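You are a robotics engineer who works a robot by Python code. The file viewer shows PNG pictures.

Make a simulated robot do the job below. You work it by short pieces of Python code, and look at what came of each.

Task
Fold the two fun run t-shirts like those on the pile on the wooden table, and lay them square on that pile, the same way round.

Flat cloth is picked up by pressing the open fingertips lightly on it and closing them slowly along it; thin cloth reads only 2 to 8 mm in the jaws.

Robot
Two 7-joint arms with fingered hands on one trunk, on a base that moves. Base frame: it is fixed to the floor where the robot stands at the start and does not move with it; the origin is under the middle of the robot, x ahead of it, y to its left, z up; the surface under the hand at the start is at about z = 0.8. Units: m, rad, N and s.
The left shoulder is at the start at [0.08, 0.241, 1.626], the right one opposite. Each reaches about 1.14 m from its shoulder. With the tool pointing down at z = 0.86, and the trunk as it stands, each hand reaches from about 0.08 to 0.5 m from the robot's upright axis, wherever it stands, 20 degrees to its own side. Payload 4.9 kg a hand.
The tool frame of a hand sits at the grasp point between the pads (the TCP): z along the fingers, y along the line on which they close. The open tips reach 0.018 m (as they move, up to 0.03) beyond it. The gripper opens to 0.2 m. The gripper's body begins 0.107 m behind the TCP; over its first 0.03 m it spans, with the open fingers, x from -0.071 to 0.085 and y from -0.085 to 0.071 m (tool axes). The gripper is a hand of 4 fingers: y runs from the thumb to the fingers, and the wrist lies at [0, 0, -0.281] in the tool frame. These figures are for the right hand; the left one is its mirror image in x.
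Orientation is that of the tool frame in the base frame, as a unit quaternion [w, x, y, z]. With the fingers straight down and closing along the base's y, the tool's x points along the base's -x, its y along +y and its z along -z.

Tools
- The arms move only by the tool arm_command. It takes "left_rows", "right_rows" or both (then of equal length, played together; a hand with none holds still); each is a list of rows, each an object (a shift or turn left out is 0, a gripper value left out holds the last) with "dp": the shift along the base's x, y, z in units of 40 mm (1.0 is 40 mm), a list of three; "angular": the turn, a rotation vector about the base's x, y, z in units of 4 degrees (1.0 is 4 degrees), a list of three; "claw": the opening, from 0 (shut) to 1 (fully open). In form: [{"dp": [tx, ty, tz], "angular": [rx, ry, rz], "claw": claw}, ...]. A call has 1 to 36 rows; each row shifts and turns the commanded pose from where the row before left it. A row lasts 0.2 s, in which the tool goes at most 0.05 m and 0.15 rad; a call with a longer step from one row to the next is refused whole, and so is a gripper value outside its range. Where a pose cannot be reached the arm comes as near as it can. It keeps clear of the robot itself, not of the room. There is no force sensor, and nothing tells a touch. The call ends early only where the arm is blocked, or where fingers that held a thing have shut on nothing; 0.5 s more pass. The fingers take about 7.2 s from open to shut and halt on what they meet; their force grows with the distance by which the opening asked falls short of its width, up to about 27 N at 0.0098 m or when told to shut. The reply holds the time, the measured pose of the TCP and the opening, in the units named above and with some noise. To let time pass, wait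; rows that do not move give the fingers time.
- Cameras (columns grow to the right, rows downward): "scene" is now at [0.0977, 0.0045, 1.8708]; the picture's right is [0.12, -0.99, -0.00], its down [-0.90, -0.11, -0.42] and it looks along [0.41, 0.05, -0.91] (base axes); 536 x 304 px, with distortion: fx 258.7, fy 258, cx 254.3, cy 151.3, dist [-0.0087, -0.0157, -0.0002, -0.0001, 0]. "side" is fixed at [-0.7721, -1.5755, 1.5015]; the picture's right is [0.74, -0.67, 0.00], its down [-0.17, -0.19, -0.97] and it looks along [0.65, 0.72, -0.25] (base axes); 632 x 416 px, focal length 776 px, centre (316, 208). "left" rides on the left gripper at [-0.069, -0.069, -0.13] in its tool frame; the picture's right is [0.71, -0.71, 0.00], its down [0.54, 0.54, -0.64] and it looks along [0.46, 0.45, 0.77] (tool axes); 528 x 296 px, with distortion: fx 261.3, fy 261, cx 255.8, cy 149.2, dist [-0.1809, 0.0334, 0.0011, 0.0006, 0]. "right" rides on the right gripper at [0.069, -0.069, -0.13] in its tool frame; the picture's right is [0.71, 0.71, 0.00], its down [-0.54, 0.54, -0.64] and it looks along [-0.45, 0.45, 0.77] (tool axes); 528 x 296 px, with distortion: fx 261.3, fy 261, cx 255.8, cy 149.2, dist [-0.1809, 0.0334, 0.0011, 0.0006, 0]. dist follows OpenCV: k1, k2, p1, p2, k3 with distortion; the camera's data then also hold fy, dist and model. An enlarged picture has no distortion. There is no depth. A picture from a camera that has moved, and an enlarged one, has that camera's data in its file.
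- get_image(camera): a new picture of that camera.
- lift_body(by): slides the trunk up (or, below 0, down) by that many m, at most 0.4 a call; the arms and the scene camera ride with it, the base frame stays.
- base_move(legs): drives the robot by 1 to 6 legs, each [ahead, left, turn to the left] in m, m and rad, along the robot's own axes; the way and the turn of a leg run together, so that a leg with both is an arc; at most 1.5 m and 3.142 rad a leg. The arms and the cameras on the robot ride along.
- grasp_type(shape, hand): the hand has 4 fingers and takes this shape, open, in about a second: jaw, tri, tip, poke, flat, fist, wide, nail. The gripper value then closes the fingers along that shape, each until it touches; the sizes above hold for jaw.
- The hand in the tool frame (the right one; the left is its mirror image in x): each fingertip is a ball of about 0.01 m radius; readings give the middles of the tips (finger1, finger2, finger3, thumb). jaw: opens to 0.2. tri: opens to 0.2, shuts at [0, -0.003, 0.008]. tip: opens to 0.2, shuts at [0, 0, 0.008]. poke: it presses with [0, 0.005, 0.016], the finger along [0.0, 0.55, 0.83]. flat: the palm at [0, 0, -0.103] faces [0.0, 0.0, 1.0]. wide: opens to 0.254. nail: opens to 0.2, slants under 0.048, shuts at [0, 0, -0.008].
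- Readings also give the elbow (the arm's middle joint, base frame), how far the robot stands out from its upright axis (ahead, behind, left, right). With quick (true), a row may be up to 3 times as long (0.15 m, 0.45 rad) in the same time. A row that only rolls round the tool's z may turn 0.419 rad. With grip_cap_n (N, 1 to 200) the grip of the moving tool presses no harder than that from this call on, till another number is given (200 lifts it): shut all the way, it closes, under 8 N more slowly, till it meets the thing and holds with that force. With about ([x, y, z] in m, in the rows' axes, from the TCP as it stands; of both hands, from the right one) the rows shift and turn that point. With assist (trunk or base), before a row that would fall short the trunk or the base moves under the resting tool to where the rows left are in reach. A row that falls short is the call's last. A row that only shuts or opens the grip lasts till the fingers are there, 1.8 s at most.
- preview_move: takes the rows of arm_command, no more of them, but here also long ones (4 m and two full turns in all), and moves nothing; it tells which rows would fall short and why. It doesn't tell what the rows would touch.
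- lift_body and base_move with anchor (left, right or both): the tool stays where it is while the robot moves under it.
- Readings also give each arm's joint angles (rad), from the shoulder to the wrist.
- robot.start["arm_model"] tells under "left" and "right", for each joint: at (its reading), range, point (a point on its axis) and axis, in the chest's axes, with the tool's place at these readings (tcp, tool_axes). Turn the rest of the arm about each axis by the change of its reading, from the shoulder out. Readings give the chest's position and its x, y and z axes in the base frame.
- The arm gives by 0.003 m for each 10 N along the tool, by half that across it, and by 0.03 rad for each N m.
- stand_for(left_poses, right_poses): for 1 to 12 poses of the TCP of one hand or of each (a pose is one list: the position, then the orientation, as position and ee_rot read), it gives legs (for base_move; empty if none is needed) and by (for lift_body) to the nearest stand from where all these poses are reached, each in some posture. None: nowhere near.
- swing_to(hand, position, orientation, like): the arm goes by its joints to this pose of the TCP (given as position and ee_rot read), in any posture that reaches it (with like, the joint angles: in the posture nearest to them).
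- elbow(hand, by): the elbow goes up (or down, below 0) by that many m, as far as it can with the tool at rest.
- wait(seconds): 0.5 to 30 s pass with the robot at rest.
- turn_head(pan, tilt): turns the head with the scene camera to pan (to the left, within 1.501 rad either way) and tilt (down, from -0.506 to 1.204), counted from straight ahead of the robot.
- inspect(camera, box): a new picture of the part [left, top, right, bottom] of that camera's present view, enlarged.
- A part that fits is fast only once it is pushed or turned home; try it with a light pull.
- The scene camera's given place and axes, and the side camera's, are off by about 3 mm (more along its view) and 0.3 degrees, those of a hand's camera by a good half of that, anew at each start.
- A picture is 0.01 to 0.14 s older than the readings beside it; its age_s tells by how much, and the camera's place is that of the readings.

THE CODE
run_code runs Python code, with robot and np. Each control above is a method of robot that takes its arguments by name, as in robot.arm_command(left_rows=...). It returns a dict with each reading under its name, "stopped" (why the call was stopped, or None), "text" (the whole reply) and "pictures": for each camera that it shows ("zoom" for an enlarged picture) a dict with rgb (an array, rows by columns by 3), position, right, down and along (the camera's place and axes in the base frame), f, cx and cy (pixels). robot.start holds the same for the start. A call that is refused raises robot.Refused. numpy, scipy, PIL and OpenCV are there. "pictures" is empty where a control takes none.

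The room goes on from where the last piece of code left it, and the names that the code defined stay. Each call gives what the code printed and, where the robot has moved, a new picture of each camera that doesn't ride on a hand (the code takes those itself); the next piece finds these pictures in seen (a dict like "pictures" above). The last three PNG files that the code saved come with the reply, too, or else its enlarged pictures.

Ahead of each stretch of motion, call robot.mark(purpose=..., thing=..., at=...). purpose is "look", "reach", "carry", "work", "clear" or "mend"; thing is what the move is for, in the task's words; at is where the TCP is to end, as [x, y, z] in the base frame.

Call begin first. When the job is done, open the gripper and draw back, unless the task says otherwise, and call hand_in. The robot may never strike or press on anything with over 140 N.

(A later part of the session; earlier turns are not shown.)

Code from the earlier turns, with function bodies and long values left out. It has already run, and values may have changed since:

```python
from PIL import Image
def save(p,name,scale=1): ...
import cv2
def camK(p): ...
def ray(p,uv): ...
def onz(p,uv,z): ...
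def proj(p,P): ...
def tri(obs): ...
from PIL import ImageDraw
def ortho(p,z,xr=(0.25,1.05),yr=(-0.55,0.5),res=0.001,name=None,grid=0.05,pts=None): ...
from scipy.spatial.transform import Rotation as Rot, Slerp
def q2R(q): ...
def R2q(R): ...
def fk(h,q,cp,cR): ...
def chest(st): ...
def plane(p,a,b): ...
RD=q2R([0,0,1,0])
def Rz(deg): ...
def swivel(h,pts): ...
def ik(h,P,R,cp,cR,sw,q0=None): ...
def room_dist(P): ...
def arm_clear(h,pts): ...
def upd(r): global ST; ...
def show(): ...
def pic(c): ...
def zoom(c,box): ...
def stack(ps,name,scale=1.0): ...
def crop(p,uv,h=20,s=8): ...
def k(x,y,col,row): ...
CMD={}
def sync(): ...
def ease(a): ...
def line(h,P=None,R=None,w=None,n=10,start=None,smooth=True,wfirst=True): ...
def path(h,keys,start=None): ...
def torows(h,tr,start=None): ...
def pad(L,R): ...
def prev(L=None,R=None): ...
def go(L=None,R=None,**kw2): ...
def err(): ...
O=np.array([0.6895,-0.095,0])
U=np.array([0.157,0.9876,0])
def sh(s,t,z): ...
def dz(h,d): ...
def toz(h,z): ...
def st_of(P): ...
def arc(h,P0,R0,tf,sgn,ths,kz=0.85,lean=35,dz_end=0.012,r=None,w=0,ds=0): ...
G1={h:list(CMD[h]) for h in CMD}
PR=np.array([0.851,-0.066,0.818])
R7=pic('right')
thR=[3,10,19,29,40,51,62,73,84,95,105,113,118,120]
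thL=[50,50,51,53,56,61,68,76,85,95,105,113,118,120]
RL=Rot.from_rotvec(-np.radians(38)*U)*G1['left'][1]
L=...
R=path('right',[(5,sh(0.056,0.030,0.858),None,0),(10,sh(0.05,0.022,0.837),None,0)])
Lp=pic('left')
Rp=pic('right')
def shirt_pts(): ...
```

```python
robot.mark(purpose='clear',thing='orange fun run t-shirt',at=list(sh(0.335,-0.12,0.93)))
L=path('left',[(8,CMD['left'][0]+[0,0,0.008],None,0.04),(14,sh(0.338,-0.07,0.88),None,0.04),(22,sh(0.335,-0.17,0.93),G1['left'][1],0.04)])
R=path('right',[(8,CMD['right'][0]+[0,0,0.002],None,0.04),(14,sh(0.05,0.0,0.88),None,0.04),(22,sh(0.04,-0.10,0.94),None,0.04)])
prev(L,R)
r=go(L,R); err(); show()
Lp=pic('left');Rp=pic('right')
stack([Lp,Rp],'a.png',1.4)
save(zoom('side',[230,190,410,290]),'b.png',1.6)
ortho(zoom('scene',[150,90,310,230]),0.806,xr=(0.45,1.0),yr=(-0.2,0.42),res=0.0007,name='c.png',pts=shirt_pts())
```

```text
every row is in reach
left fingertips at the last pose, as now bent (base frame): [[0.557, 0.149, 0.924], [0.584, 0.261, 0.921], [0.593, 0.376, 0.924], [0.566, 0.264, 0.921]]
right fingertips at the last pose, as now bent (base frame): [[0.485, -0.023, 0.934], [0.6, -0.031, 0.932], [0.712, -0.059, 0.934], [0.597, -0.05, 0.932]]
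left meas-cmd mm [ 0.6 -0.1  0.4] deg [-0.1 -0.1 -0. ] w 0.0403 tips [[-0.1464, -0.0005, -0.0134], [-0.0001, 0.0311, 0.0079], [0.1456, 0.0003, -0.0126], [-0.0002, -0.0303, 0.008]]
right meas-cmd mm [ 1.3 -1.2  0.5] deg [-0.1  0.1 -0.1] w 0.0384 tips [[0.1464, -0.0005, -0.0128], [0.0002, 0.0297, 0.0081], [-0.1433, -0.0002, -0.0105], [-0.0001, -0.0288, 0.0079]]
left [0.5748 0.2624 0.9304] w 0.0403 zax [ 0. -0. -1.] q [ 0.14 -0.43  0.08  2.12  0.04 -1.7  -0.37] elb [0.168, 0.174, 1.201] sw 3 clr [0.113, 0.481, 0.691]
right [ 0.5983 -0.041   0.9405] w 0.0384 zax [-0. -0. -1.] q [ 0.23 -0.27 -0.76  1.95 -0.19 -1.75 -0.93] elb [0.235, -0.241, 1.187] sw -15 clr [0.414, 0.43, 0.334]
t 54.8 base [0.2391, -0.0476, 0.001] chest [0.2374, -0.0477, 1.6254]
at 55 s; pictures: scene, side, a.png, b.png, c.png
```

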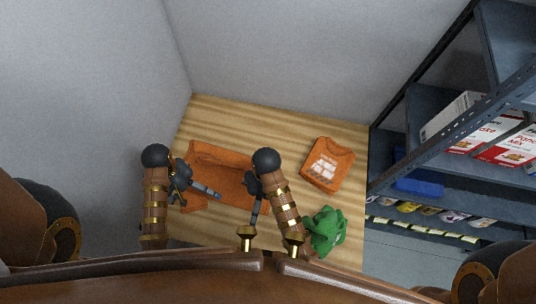

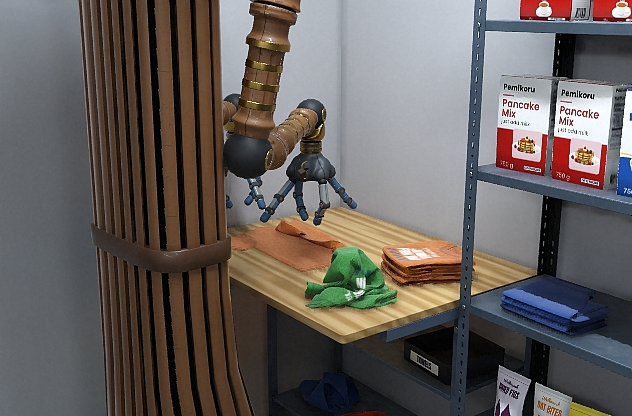

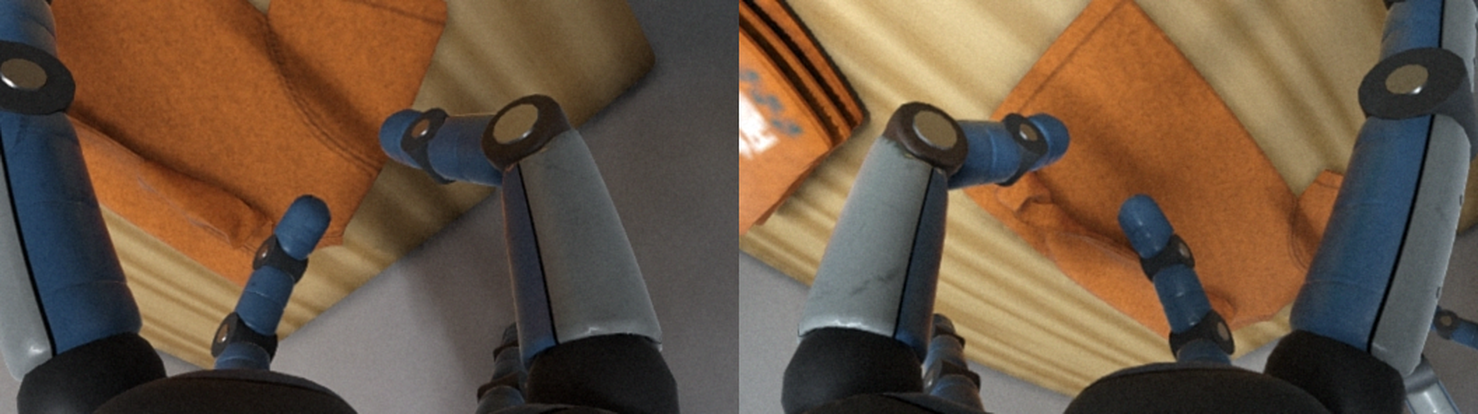

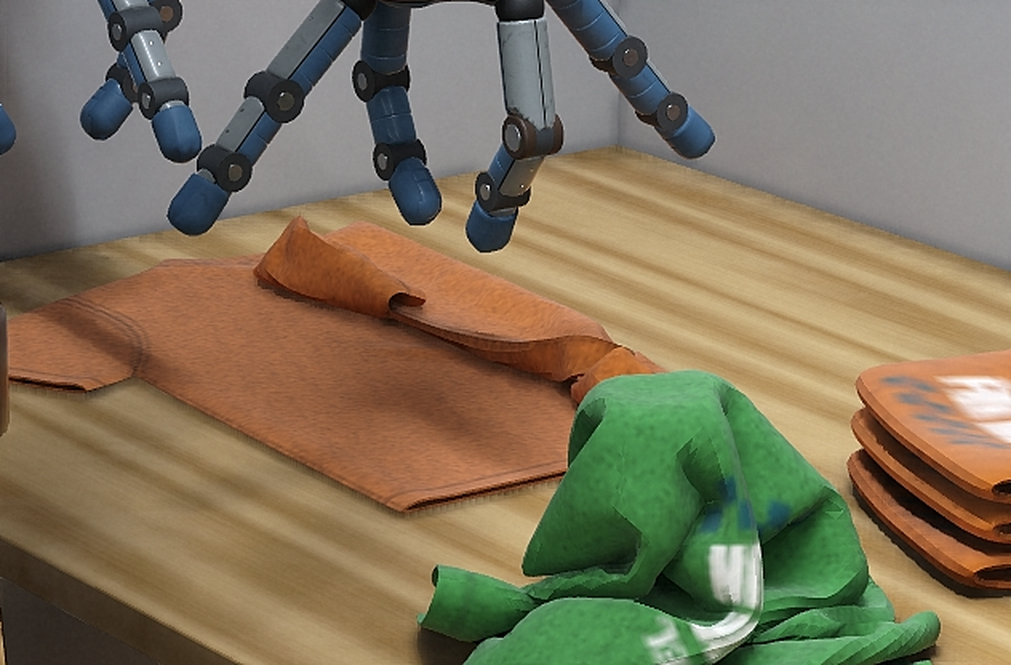

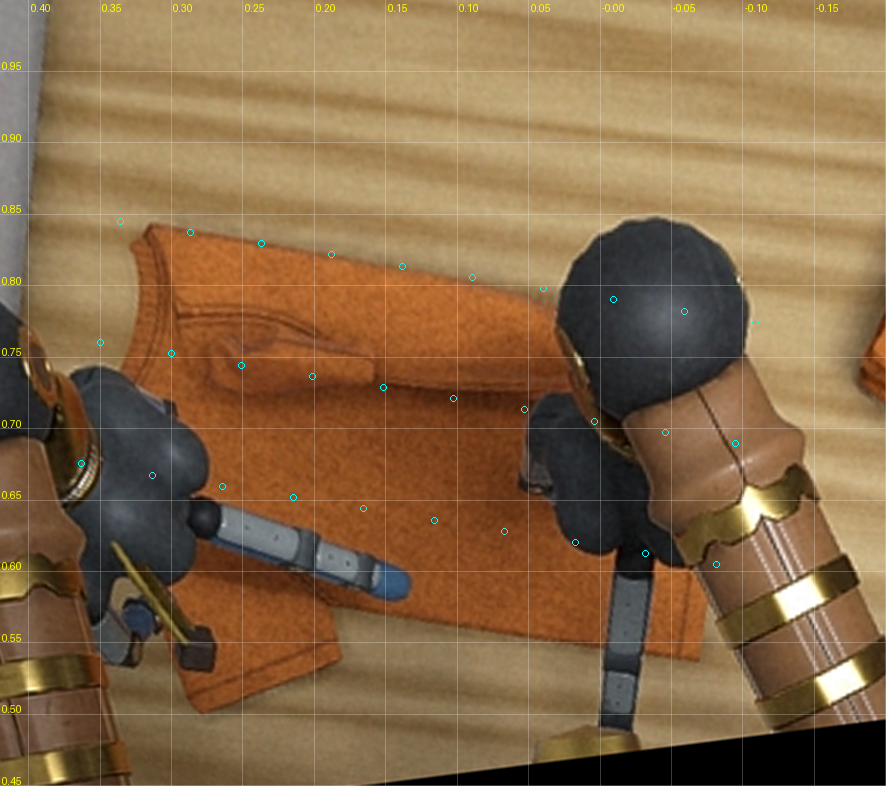

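```python
save(zoom('right',[150,100,300,220]),'a.png',1.8)
save(zoom('left',[40,60,260,220]),'b.png',1.8)
save(zoom('side',[265,205,365,265]),'c.png',1.6)
```

```text
at 55 s; pictures: a.png, b.png, c.png
```

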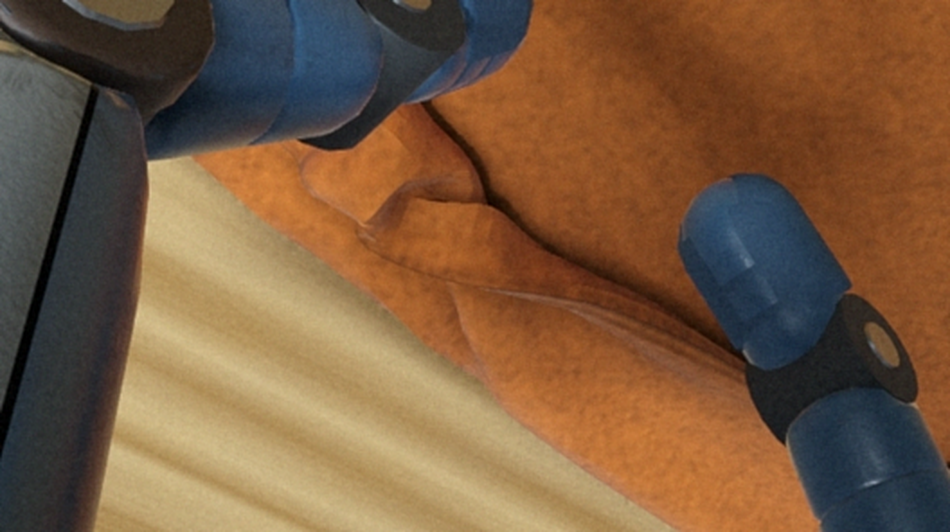

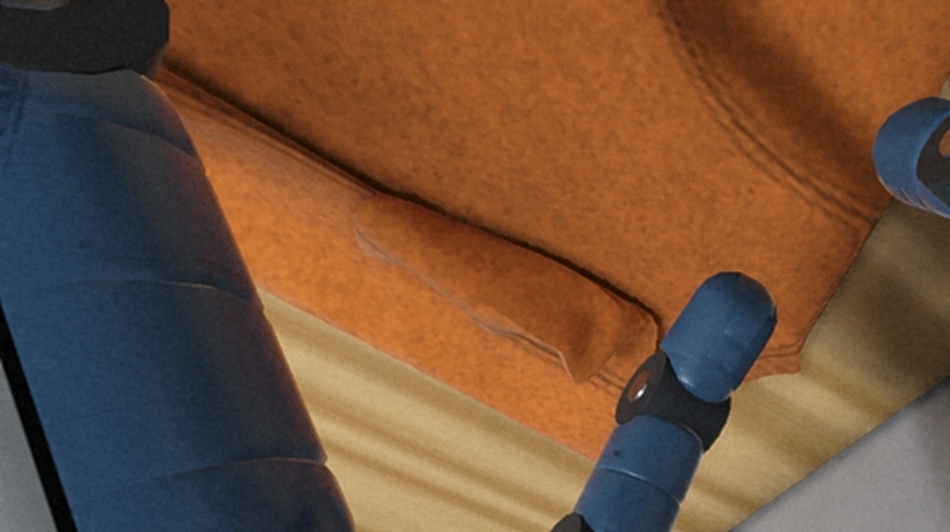

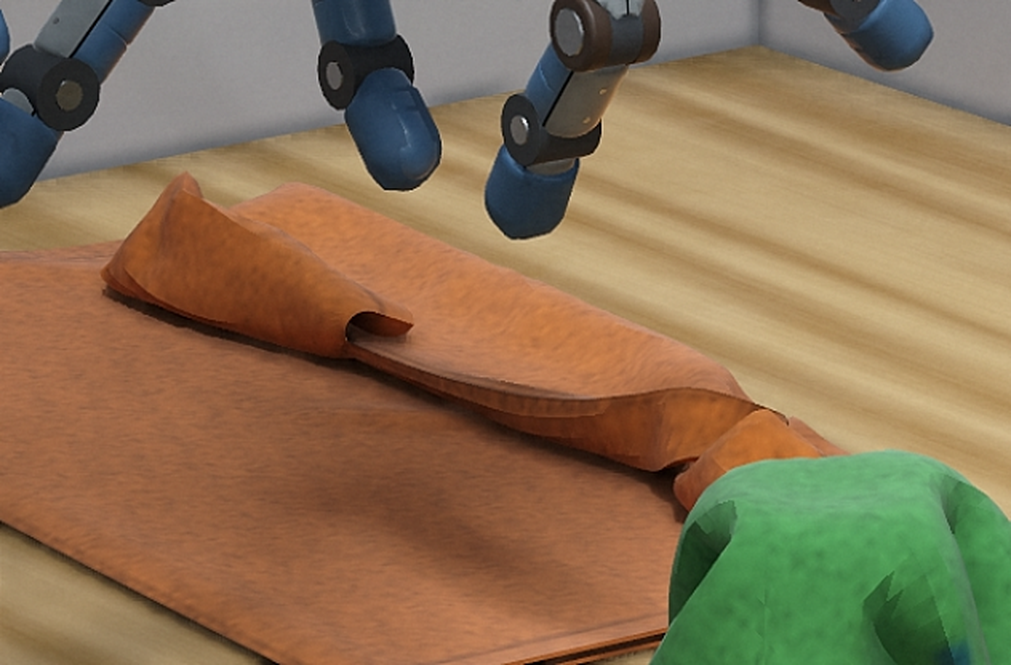

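```python
zr=zoom('right',[150,100,300,220]); zl=zoom('left',[40,60,260,220]); zs=zoom('side',[265,205,365,265])
def T(name,obs):
    P,e=tri(obs); print(name,P.round(4),'st',np.round(st_of(P),3),np.round(e,4)); return P
T('tip',[(zl,(577/1.8,380/1.8)),(zs,(185/1.6,173/1.6))])
T('low corner',[(zl,(362/1.8,248/1.8)),(zs,(412/1.6,322/1.6))])
T('roll top end',[(zl,(657/1.8,325/1.8)),(zs,(102/1.6,275/1.6))])
T('armpit',[(zl,(375/1.8,192/1.8)),(zs,(347/1.6,345/1.6))])
T('seam crest',[(zr,(450/1.8,283/1.8)),(zs,(690/1.6,389/1.6))])
T('seam kink',[(zr,(365/1.8,237/1.8)),(zs,(790/1.6,420/1.6))])
T('tuft',[(zr,(415/1.8,175/1.8)),(zs,(760/1.6,410/1.6))])
ortho(Rp,0.806,xr=(0.5,0.85),yr=(-0.15,0.25),res=0.0005,name='a.png',grid=0.02,pts=shirt_pts())
ortho(Lp,0.804,xr=(0.45,0.85),yr=(0.05,0.45),res=0.0005,name='b.png',grid=0.02,pts=shirt_pts())
```

```text
tip [0.7367 0.2496 0.8505] st [ 0.348 -0.008] [0.0008 0.0008]
low corner [0.7479 0.1542 0.8213] st [0.255 0.019] [0.0001 0.0001]
roll top end [0.7206 0.2714 0.816 ] st [ 0.367 -0.027] [0.0005 0.0005]
armpit [0.7186 0.1511 0.8203] st [ 0.248 -0.01 ] [0.0002 0.0002]
seam crest [ 0.7137 -0.0105  0.846 ] st [0.087 0.011] [0.0038 0.0038]
seam kink [ 0.7232 -0.037   0.8388] st [0.063 0.024] [0.0001 0.0001]
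tuft [ 0.6989 -0.0409  0.8446] st [0.055 0.001] [0.007 0.007]
at 55 s; pictures: a.png, b.png
```

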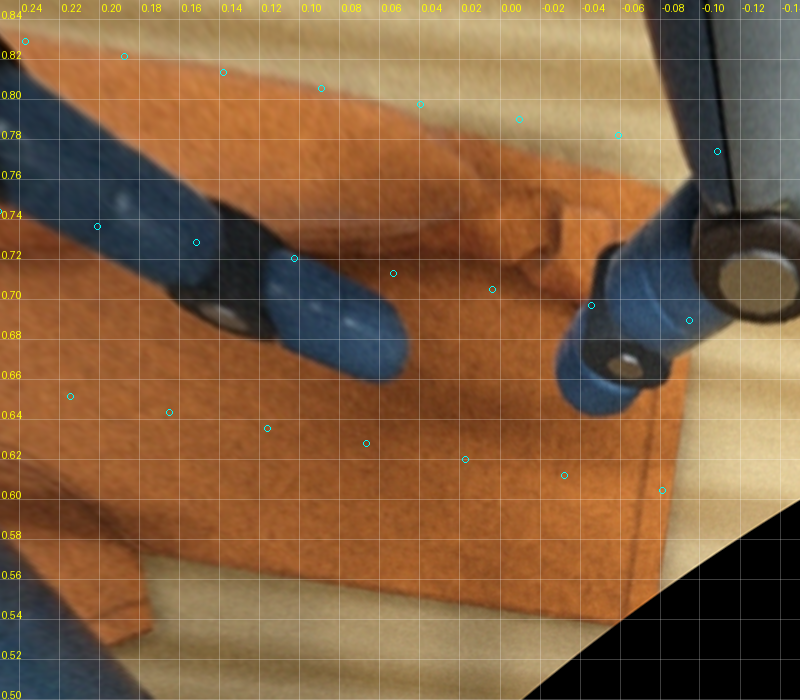

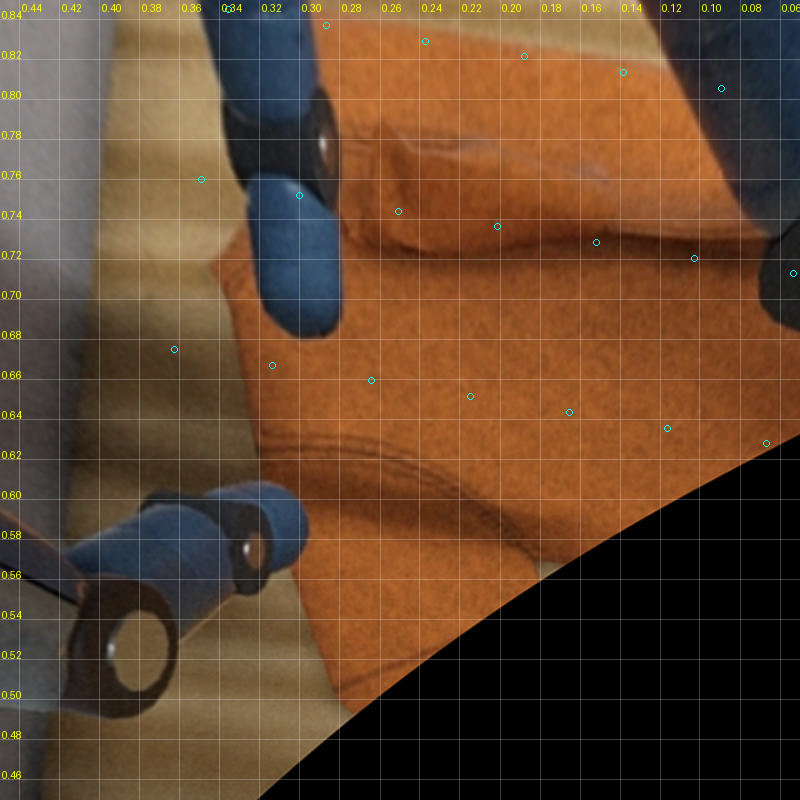

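```python
robot.mark(purpose='mend',thing='orange fun run t-shirt, smooth the folded sleeve',at=list(sh(0.305,-0.085,0.828)))
RA=Rz(-9)*RD
L=path('left',[(11,sh(0.305,0.02,0.895),Rz(-18)*RD,0.04),(14,sh(0.305,0.048,0.865),RA,0.04),(18,sh(0.305,0.046,0.832),RA,0.04),(24,sh(0.305,-0.02,0.830),RA,0.04),(30,sh(0.305,-0.08,0.828),RA,0.04),(35,sh(0.31,-0.11,0.87),RA,0.04)])
R=path('right',[(12,sh(0.035,0.075,0.90),None,0.05)])
if prev(L,R):
    r=go(L,R); err(); show()
Lp=pic('left');Rp=pic('right')
stack([Lp,Rp],'a.png',1.4)
zs=zoom('side',[245,205,365,275]); save(zs,'b.png',1.6)
zr=zoom('right',[150,0,400,140]); save(zr,'c.png',1.8)
```

```text
every row is in reach
left fingertips at the last pose, as now bent (base frame): [[0.775, 0.205, 0.883], [0.635, 0.257, 0.862], [0.487, 0.25, 0.883], [0.626, 0.198, 0.862]]
right fingertips at the last pose, as now bent (base frame): [[0.626, -0.05, 0.913], [0.775, -0.044, 0.892], [0.912, -0.096, 0.911], [0.766, -0.102, 0.892]]
Traceback (most recent call last):
  File "code25", line 7, in <module>
    r=go(L,R); err(); show()
  File "code12", line 57, in go
    if not kw2.get('quick'): assert m<0.0499 and a<0.1499,(h,m,a)
                                    ^^^^^^^^^^^^^^^^^^^^^
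AssertionError: ('left', np.float64(0.024108767273644253), np.float64(0.22022103067124263))
at 55 s; pictures: scene, side
```

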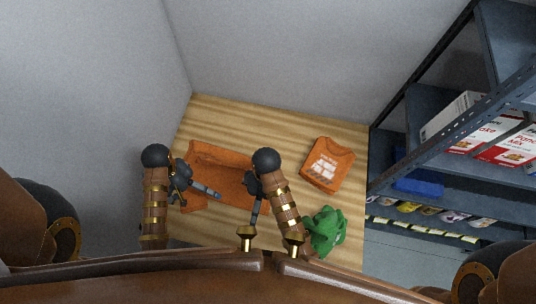

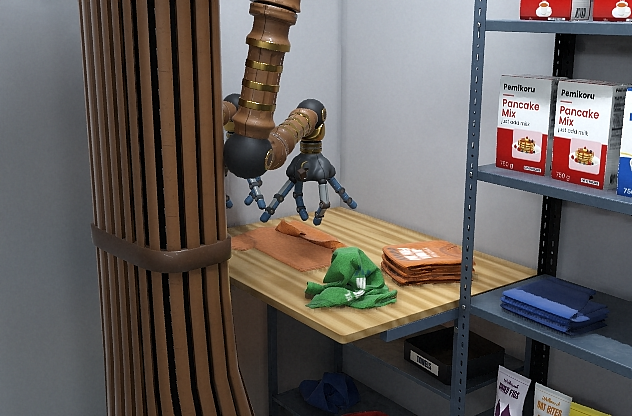

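```python
def retime(L,R,vmax=0.045,amax=0.14):
    L,R,n=pad(L,R); trs={h:[CMD[h]]+t for h,t in(('left',L),('right',R)) if t}
    need=np.ones(n)
    for h,t in trs.items():
        for i in range(n):
            need[i]=max(need[i],np.linalg.norm(t[i+1][0]-t[i][0])/vmax,(t[i+1][1]*t[i][1].inv()).magnitude()/amax)
    if need.max()<=1: return L,R
    Tt=np.r_[0,np.cumsum(need)]; m=int(np.ceil(Tt[-1])); ii=np.interp(np.linspace(0,Tt[-1],m+1)[1:],Tt,np.arange(n+1)); out={}
    for h,t in trs.items():
        o=[]
        for x in ii:
            k=min(int(np.ceil(x-1e-9)),n); a=x-(k-1)
            o.append([t[k-1][0]+(t[k][0]-t[k-1][0])*a,Rot.from_rotvec((t[k][1]*t[k-1][1].inv()).as_rotvec()*a)*t[k-1][1],t[k][2]])
        out[h]=o
    return out.get('left'),out.get('right')
_go=go
def go(L=None,R=None,**kw):
    if not kw.get('quick'): L,R=retime(L,R)
    return _go(L,R,**kw)
L=path('left',[(11,sh(0.305,0.02,0.895),Rz(-22)*RD,0.04),(14,sh(0.305,0.048,0.865),RA,0.04),(17,sh(0.305,0.046,0.832),RA,0.04),(22,sh(0.305,-0.02,0.830),RA,0.04),(27,sh(0.305,-0.08,0.828),RA,0.04),(31,sh(0.31,-0.11,0.87),RA,0.04)])
print(len(retime(L,R)[0]))
r=go(L,R); err(); show()
Lp=pic('left');Rp=pic('right')
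stack([Lp,Rp],'a.png',1.4)
zs=zoom('side',[245,205,365,275]); save(zs,'b.png',1.6)
zr=zoom('right',[150,0,400,140]); save(zr,'c.png',1.8)
```

```text
33
left meas-cmd mm [ 0.6 -0.1  0. ] deg [-0.1 -0.1  0.1] w 0.0403 tips [[-0.1464, -0.0005, -0.0134], [-0.0001, 0.0311, 0.0079], [0.1456, 0.0003, -0.0126], [-0.0002, -0.0303, 0.008]]
right meas-cmd mm [ 1.4 -1.1  0.3] deg [ 0.   0.1 -0.1] w 0.048 tips [[0.1464, -0.0005, -0.0128], [-0.0004, 0.035, 0.0082], [-0.1433, -0.0002, -0.0105], [-0.0003, -0.0337, 0.0079]]
left [0.6301 0.2283 0.87  ] w 0.0403 zax [ 0. -0. -1.] q [ 0.25 -0.32 -0.1   1.9  -0.03 -1.58  1.25] elb [0.219, 0.163, 1.188] sw -3 clr [0.142, 0.423, 0.655]
right [ 0.7705 -0.0733  0.9003] w 0.048 zax [-0.  0. -1.] q [ 0.24  0.13 -0.77  1.57  0.09 -1.66 -0.88] elb [0.41, -0.282, 1.186] sw 7 clr [0.43, 0.256, 0.248]
t 61.9 base [0.2391, -0.0476, 0.001] chest [0.2391, -0.0483, 1.6254]
at 62 s; pictures: scene, side, a.png, b.png, c.png
```

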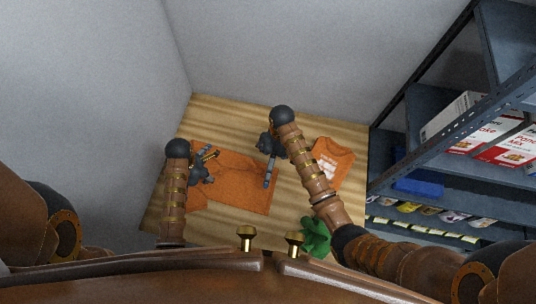

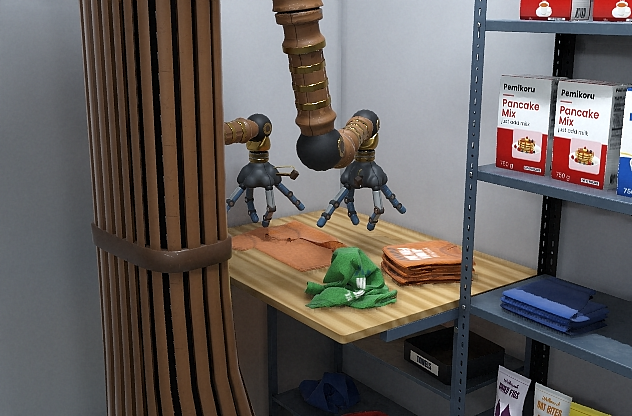

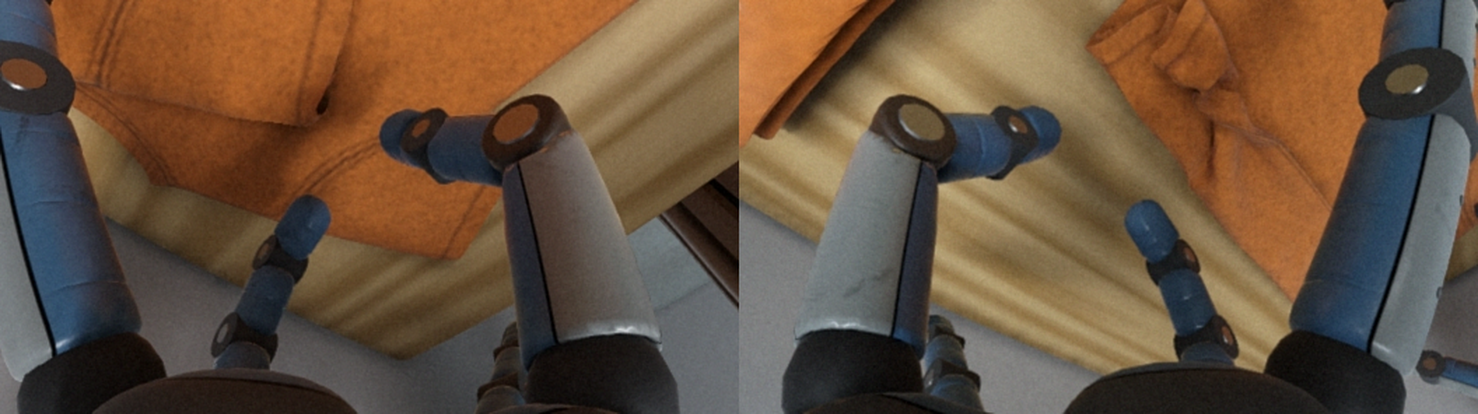

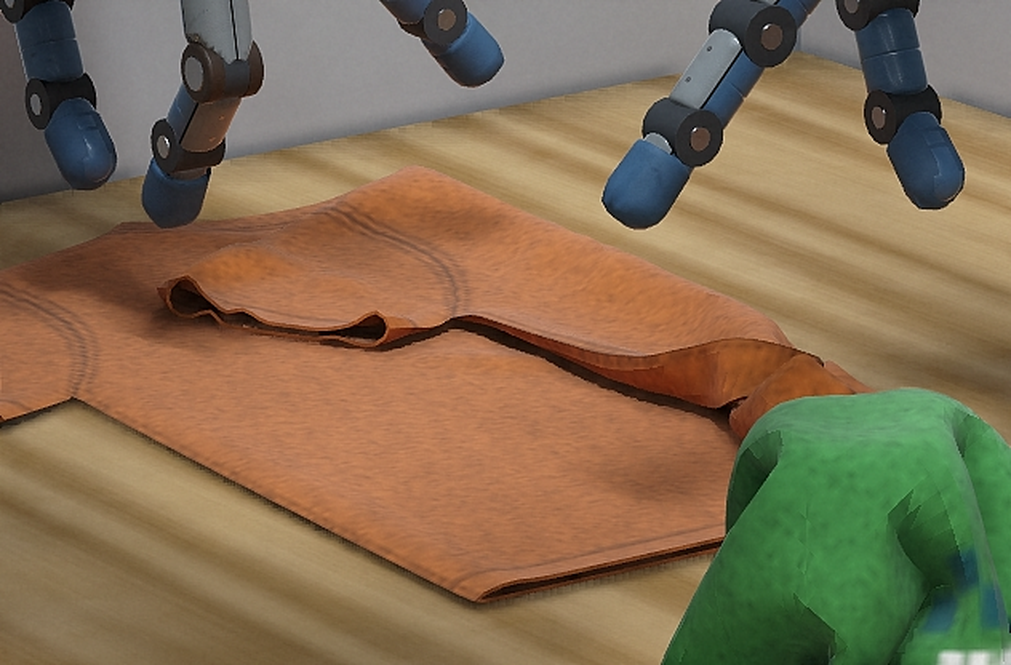

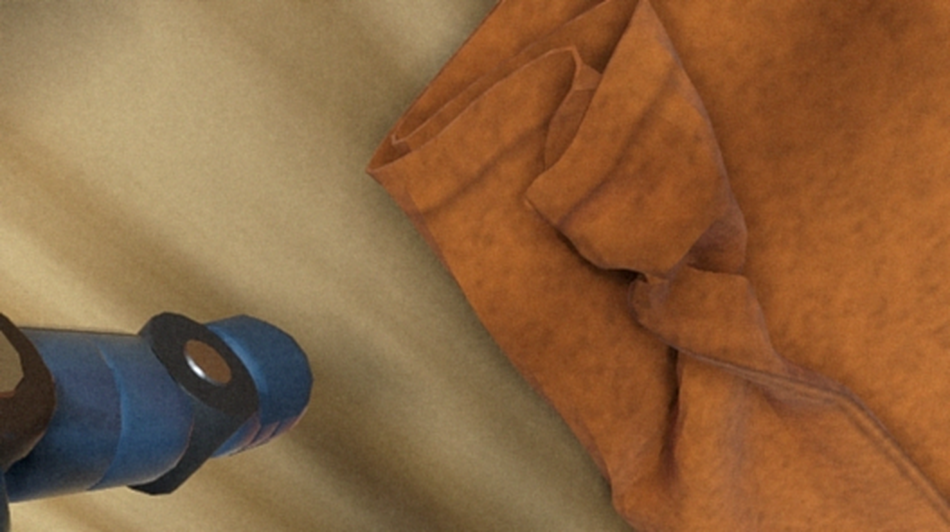

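```python
robot.mark(purpose='mend',thing='orange fun run t-shirt, smooth the folded hem corner',at=list(sh(0.05,-0.07,0.828)))
R=path('right',[(4,sh(0.055,0.052,0.862),None,0.036),(8,sh(0.055,0.050,0.831),None,0.036),(14,sh(0.052,-0.01,0.829),None,0.05),(20,sh(0.05,-0.075,0.828),None,0.05),(26,sh(0.04,-0.12,0.89),None,0.04)])
L=path('left',[(20,sh(0.312,-0.21,0.885),Rz(-68)*RD,0.034)])
if prev(L,R):
    r=go(L,R); err(); show()
Lp=pic('left');Rp=pic('right')
stack([Lp,Rp],'a.png',1.4)
zs=zoom('side',[245,205,365,275]); save(zs,'b.png',1.6)
ortho(zoom('scene',[150,90,310,230]),0.806,xr=(0.45,1.0),yr=(-0.2,0.42),res=0.0007,name='c.png',pts=shirt_pts())
```

```text
every row is in reach
left fingertips at the last pose, as now bent (base frame): [[0.587, 0.111, 0.898], [0.56, 0.257, 0.877], [0.477, 0.381, 0.898], [0.504, 0.235, 0.877]]
right fingertips at the last pose, as now bent (base frame): [[0.435, -0.015, 0.904], [0.584, -0.004, 0.883], [0.72, -0.06, 0.901], [0.573, -0.071, 0.883]]
left meas-cmd mm [0.7 0.1 0. ] deg [-0.   0.2  0.3] w 0.033 tips [[-0.1442, 0.0002, -0.0113], [0.0002, 0.0269, 0.0084], [0.1443, 0.0003, -0.0108], [0.0002, -0.0264, 0.0076]]
right meas-cmd mm [ 1.1 -0.7  1.2] deg [ 0.   0.1 -0.1] w 0.039 tips [[0.1464, -0.0005, -0.0128], [0.0003, 0.031, 0.0083], [-0.1443, 0.0004, -0.0135], [0.0001, -0.0304, 0.0091]]
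left [0.5318 0.2462 0.885 ] w 0.033 zax [-0. -0. -1.] q [ 0.03 -0.53  0.11  2.07  0.05 -1.55  0.26] elb [0.124, 0.191, 1.219] sw 7 clr [0.133, 0.521, 0.691]
right [ 0.5784 -0.0374  0.8912] w 0.039 zax [-0.  0. -1.] q [ 0.2  -0.31 -0.72  1.86 -0.2  -1.62 -0.92] elb [0.217, -0.242, 1.191] sw -18 clr [0.412, 0.45, 0.335]
t 67.9 base [0.2391, -0.0476, 0.001] chest [0.2368, -0.0478, 1.6262]
at 68 s; pictures: scene, side, a.png, b.png, c.png
```

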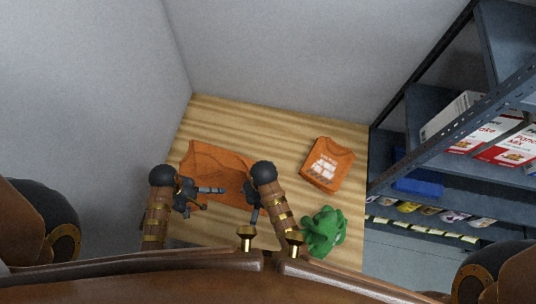

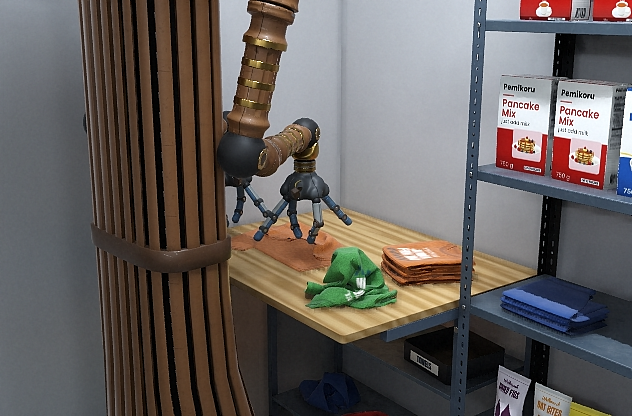

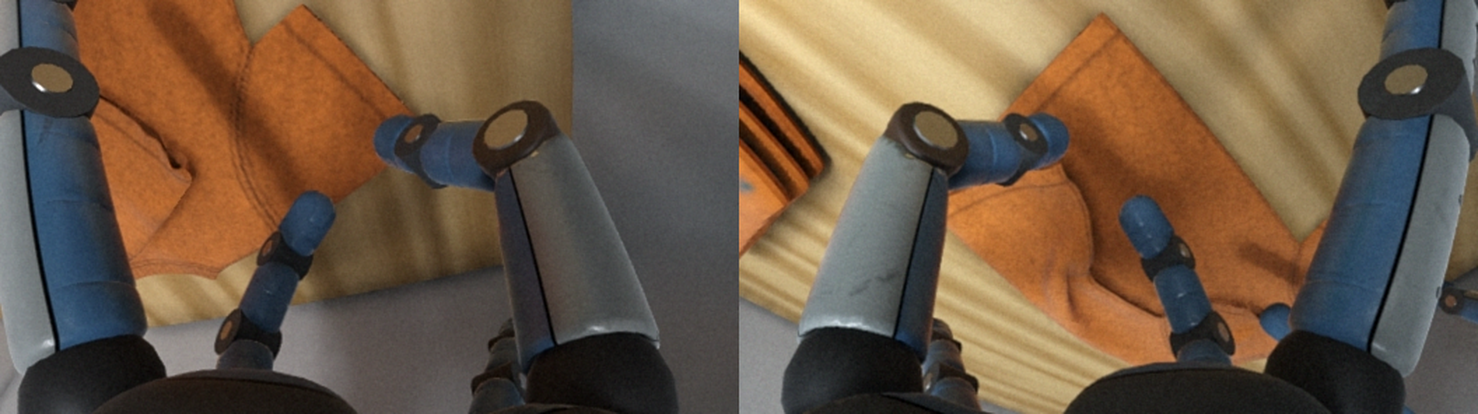

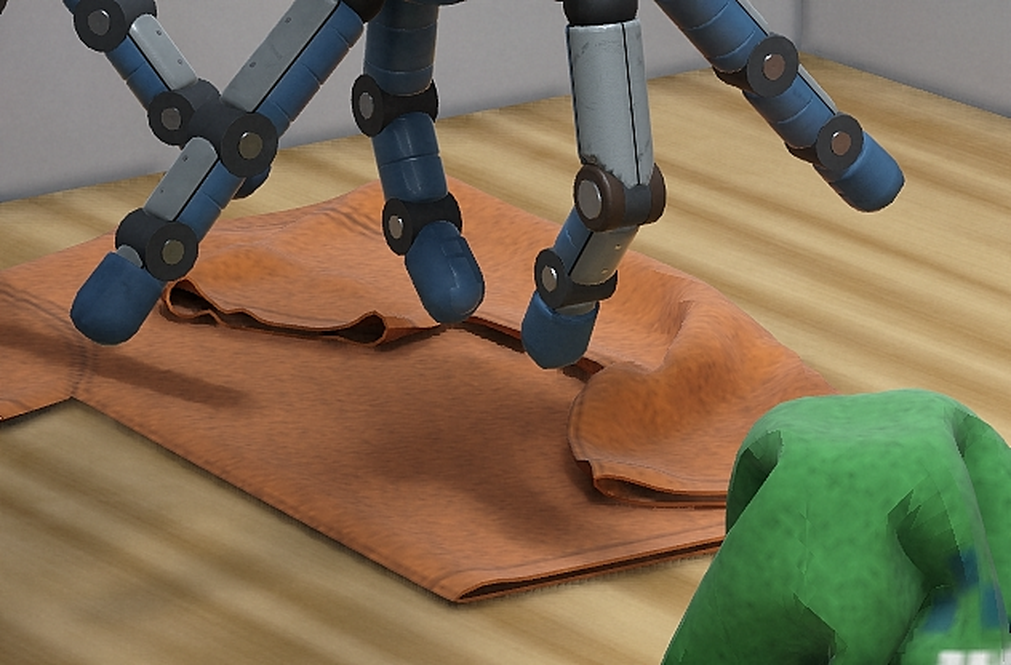

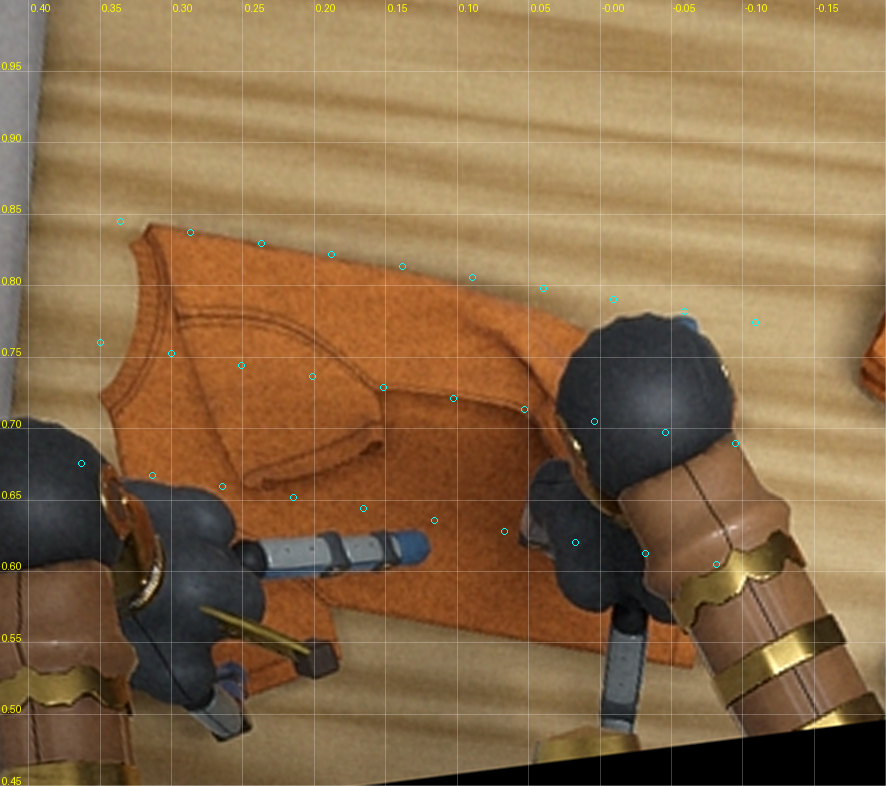

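```python
def ortho_f(p,z,O_,U_,sr,tr,res=0.0006,name=None,grid=0.02,marks=()):
    """top view in a shirt frame: s to the left, t upward"""
    V_=np.array([U_[1],-U_[0],0])
    ts=np.arange(tr[1],tr[0],-res); ss=np.arange(sr[1],sr[0],-res)
    Tt,Ss=np.meshgrid(ts,ss,indexing='ij')
    P=O_[None]+Ss.reshape(-1,1)*U_+Tt.reshape(-1,1)*V_; P[:,2]=z
    uv=proj(p,P).astype(np.float32)
    im=cv2.remap(np.asarray(p['rgb']).astype(np.uint8),uv[:,0].reshape(Tt.shape),uv[:,1].reshape(Tt.shape),cv2.INTER_CUBIC)
    I=Image.fromarray(im); D=ImageDraw.Draw(I,'RGBA')
    for x in np.arange(np.ceil(tr[0]/grid)*grid,tr[1],grid):
        r=(tr[1]-x)/res; D.line([(0,r),(I.width,r)],fill=(255,255,255,50)); D.text((2,r-11),'%.2f'%x,fill=(255,255,0,255))
    for y in np.arange(np.ceil(sr[0]/grid)*grid,sr[1],grid):
        c=(sr[1]-y)/res; D.line([(c,0),(c,I.height)],fill=(255,255,255,50)); D.text((c+2,2),'%.2f'%y,fill=(255,255,0,255))
    for s,t in marks:
        r=(tr[1]-t)/res;c=(sr[1]-s)/res; D.ellipse([c-3,r-3,c+3,r+3],outline=(0,255,255,255))
    if name: I.save(name)
    return np.array(I)
ortho_f(Rp,0.807,O,U,(-0.06,0.32),(-0.2,0.14),res=0.0005,name='a.png')
ortho_f(Lp,0.804,O,U,(0.16,0.52),(-0.3,0.05),res=0.0005,name='b.png')
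```

```text
at 68 s; pictures: a.png, b.png
```

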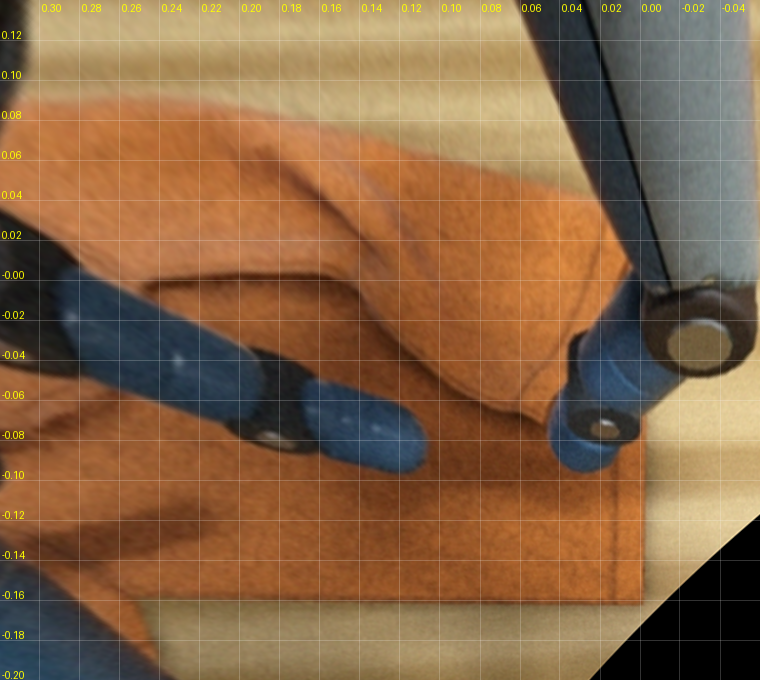

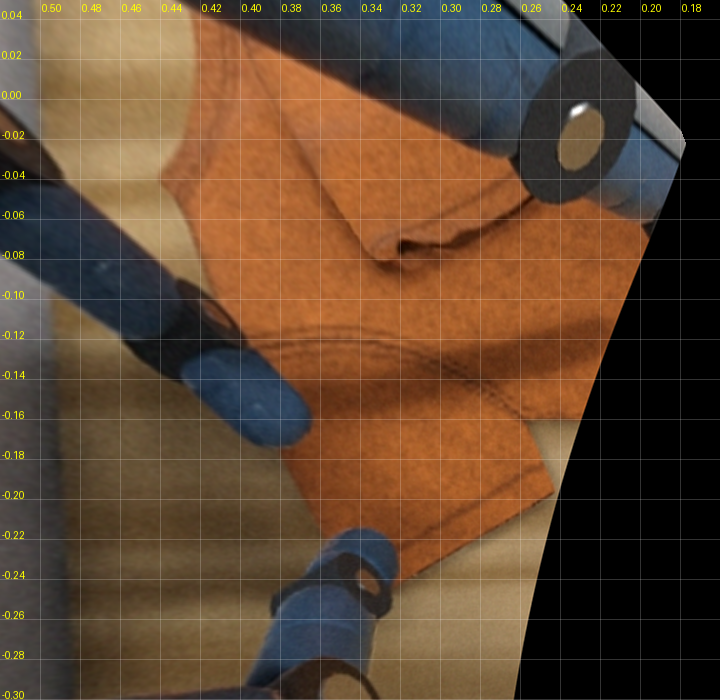

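```python
robot.mark(purpose='mend',thing='orange fun run t-shirt, slide the hem flap back out',at=list(sh(0.045,0.03,0.826)))
R=path('right',[(6,sh(0.066,-0.04,0.85),None,0.03),(10,sh(0.066,-0.035,0.8255),None,0.03),(11,sh(0.066,-0.035,0.8255),None,0.03),(17,sh(0.057,-0.003,0.8255),Rz(-9+6)*RD,0.03)])
r=go(None,R); err()
Rp=pic('right')
save(Rp,'a.png',1.6)
zs=zoom('side',[255,205,375,275]); save(zs,'b.png',1.6)
ortho_f(Rp,0.807,O,U,(-0.06,0.32),(-0.2,0.14),res=0.0005,name='c.png')
```

```text
left meas-cmd mm [ 0.9 -0.  -0.1] deg [-0.1  0.2  0.3] w 0.033 tips [[-0.1442, 0.0002, -0.0113], [0.0002, 0.0269, 0.0084], [0.1443, 0.0003, -0.0108], [0.0002, -0.0264, 0.0076]]
right meas-cmd mm [ 1.1 -1.   0.4] deg [-0.2 -0.1 -0.2] w 0.0307 tips [[0.1464, -0.0005, -0.0128], [0.0006, 0.0245, 0.0076], [-0.1458, -0.0001, -0.0137], [0.0004, -0.0258, 0.0084]]
at 72 s; pictures: scene, side, a.png, b.png, c.png
```

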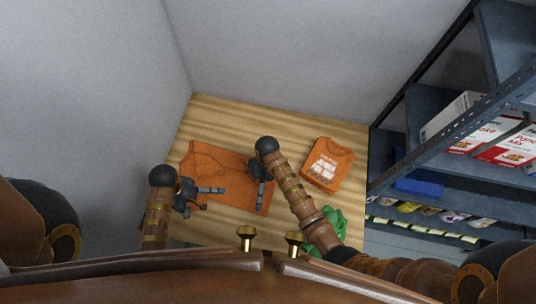

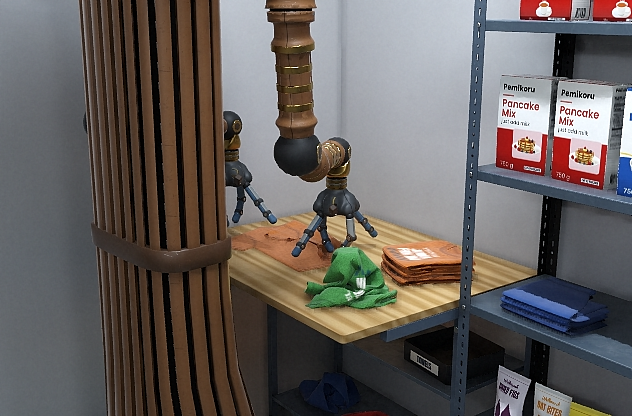

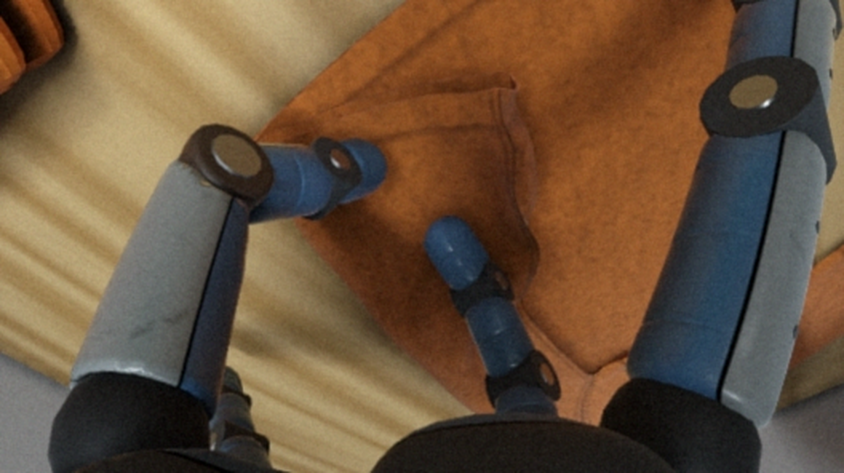

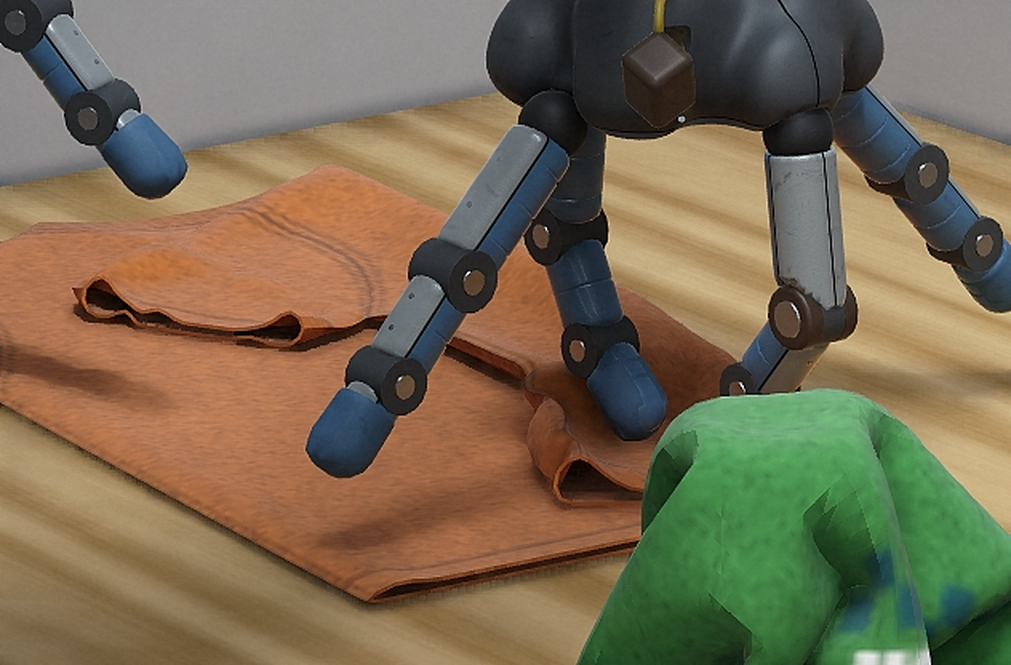

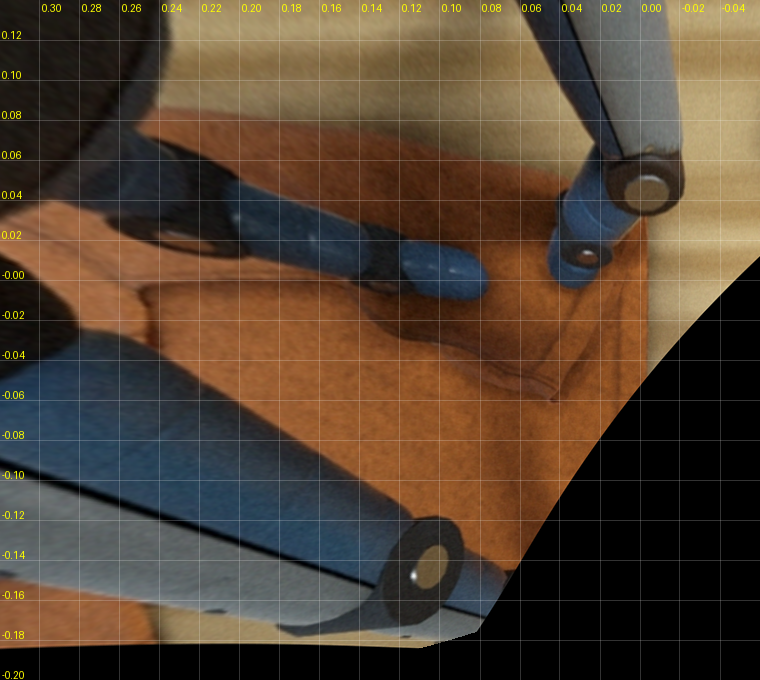

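```python
R=path('right',[(11,sh(0.043,0.058,0.8255),Rz(-9+12)*RD,0.03),(12,sh(0.043,0.058,0.8255),None,0.03),(17,sh(0.045,0.05,0.88),None,0.034)])
r=go(None,R); err()
Rp=pic('right')
save(Rp,'a.png',1.6)
zs=zoom('side',[255,205,375,275]); save(zs,'b.png',1.6)
ortho_f(Rp,0.807,O,U,(-0.06,0.32),(-0.2,0.14),res=0.0005,name='c.png')
```

```text
left meas-cmd mm [ 1.  -0.1  0. ] deg [-0.1  0.2  0.3] w 0.033 tips [[-0.1442, 0.0002, -0.0113], [0.0002, 0.0269, 0.0084], [0.1443, 0.0003, -0.0108], [0.0002, -0.0264, 0.0076]]
right meas-cmd mm [ 1.5 -1.1  0.3] deg [-0.2  0.1 -0.1] w 0.0355 tips [[0.1464, -0.0005, -0.0128], [0.0002, 0.0278, 0.0083], [-0.1458, -0.0001, -0.0137], [-0.0002, -0.0268, 0.0089]]
at 76 s; pictures: scene, side, a.png, b.png, c.png
```

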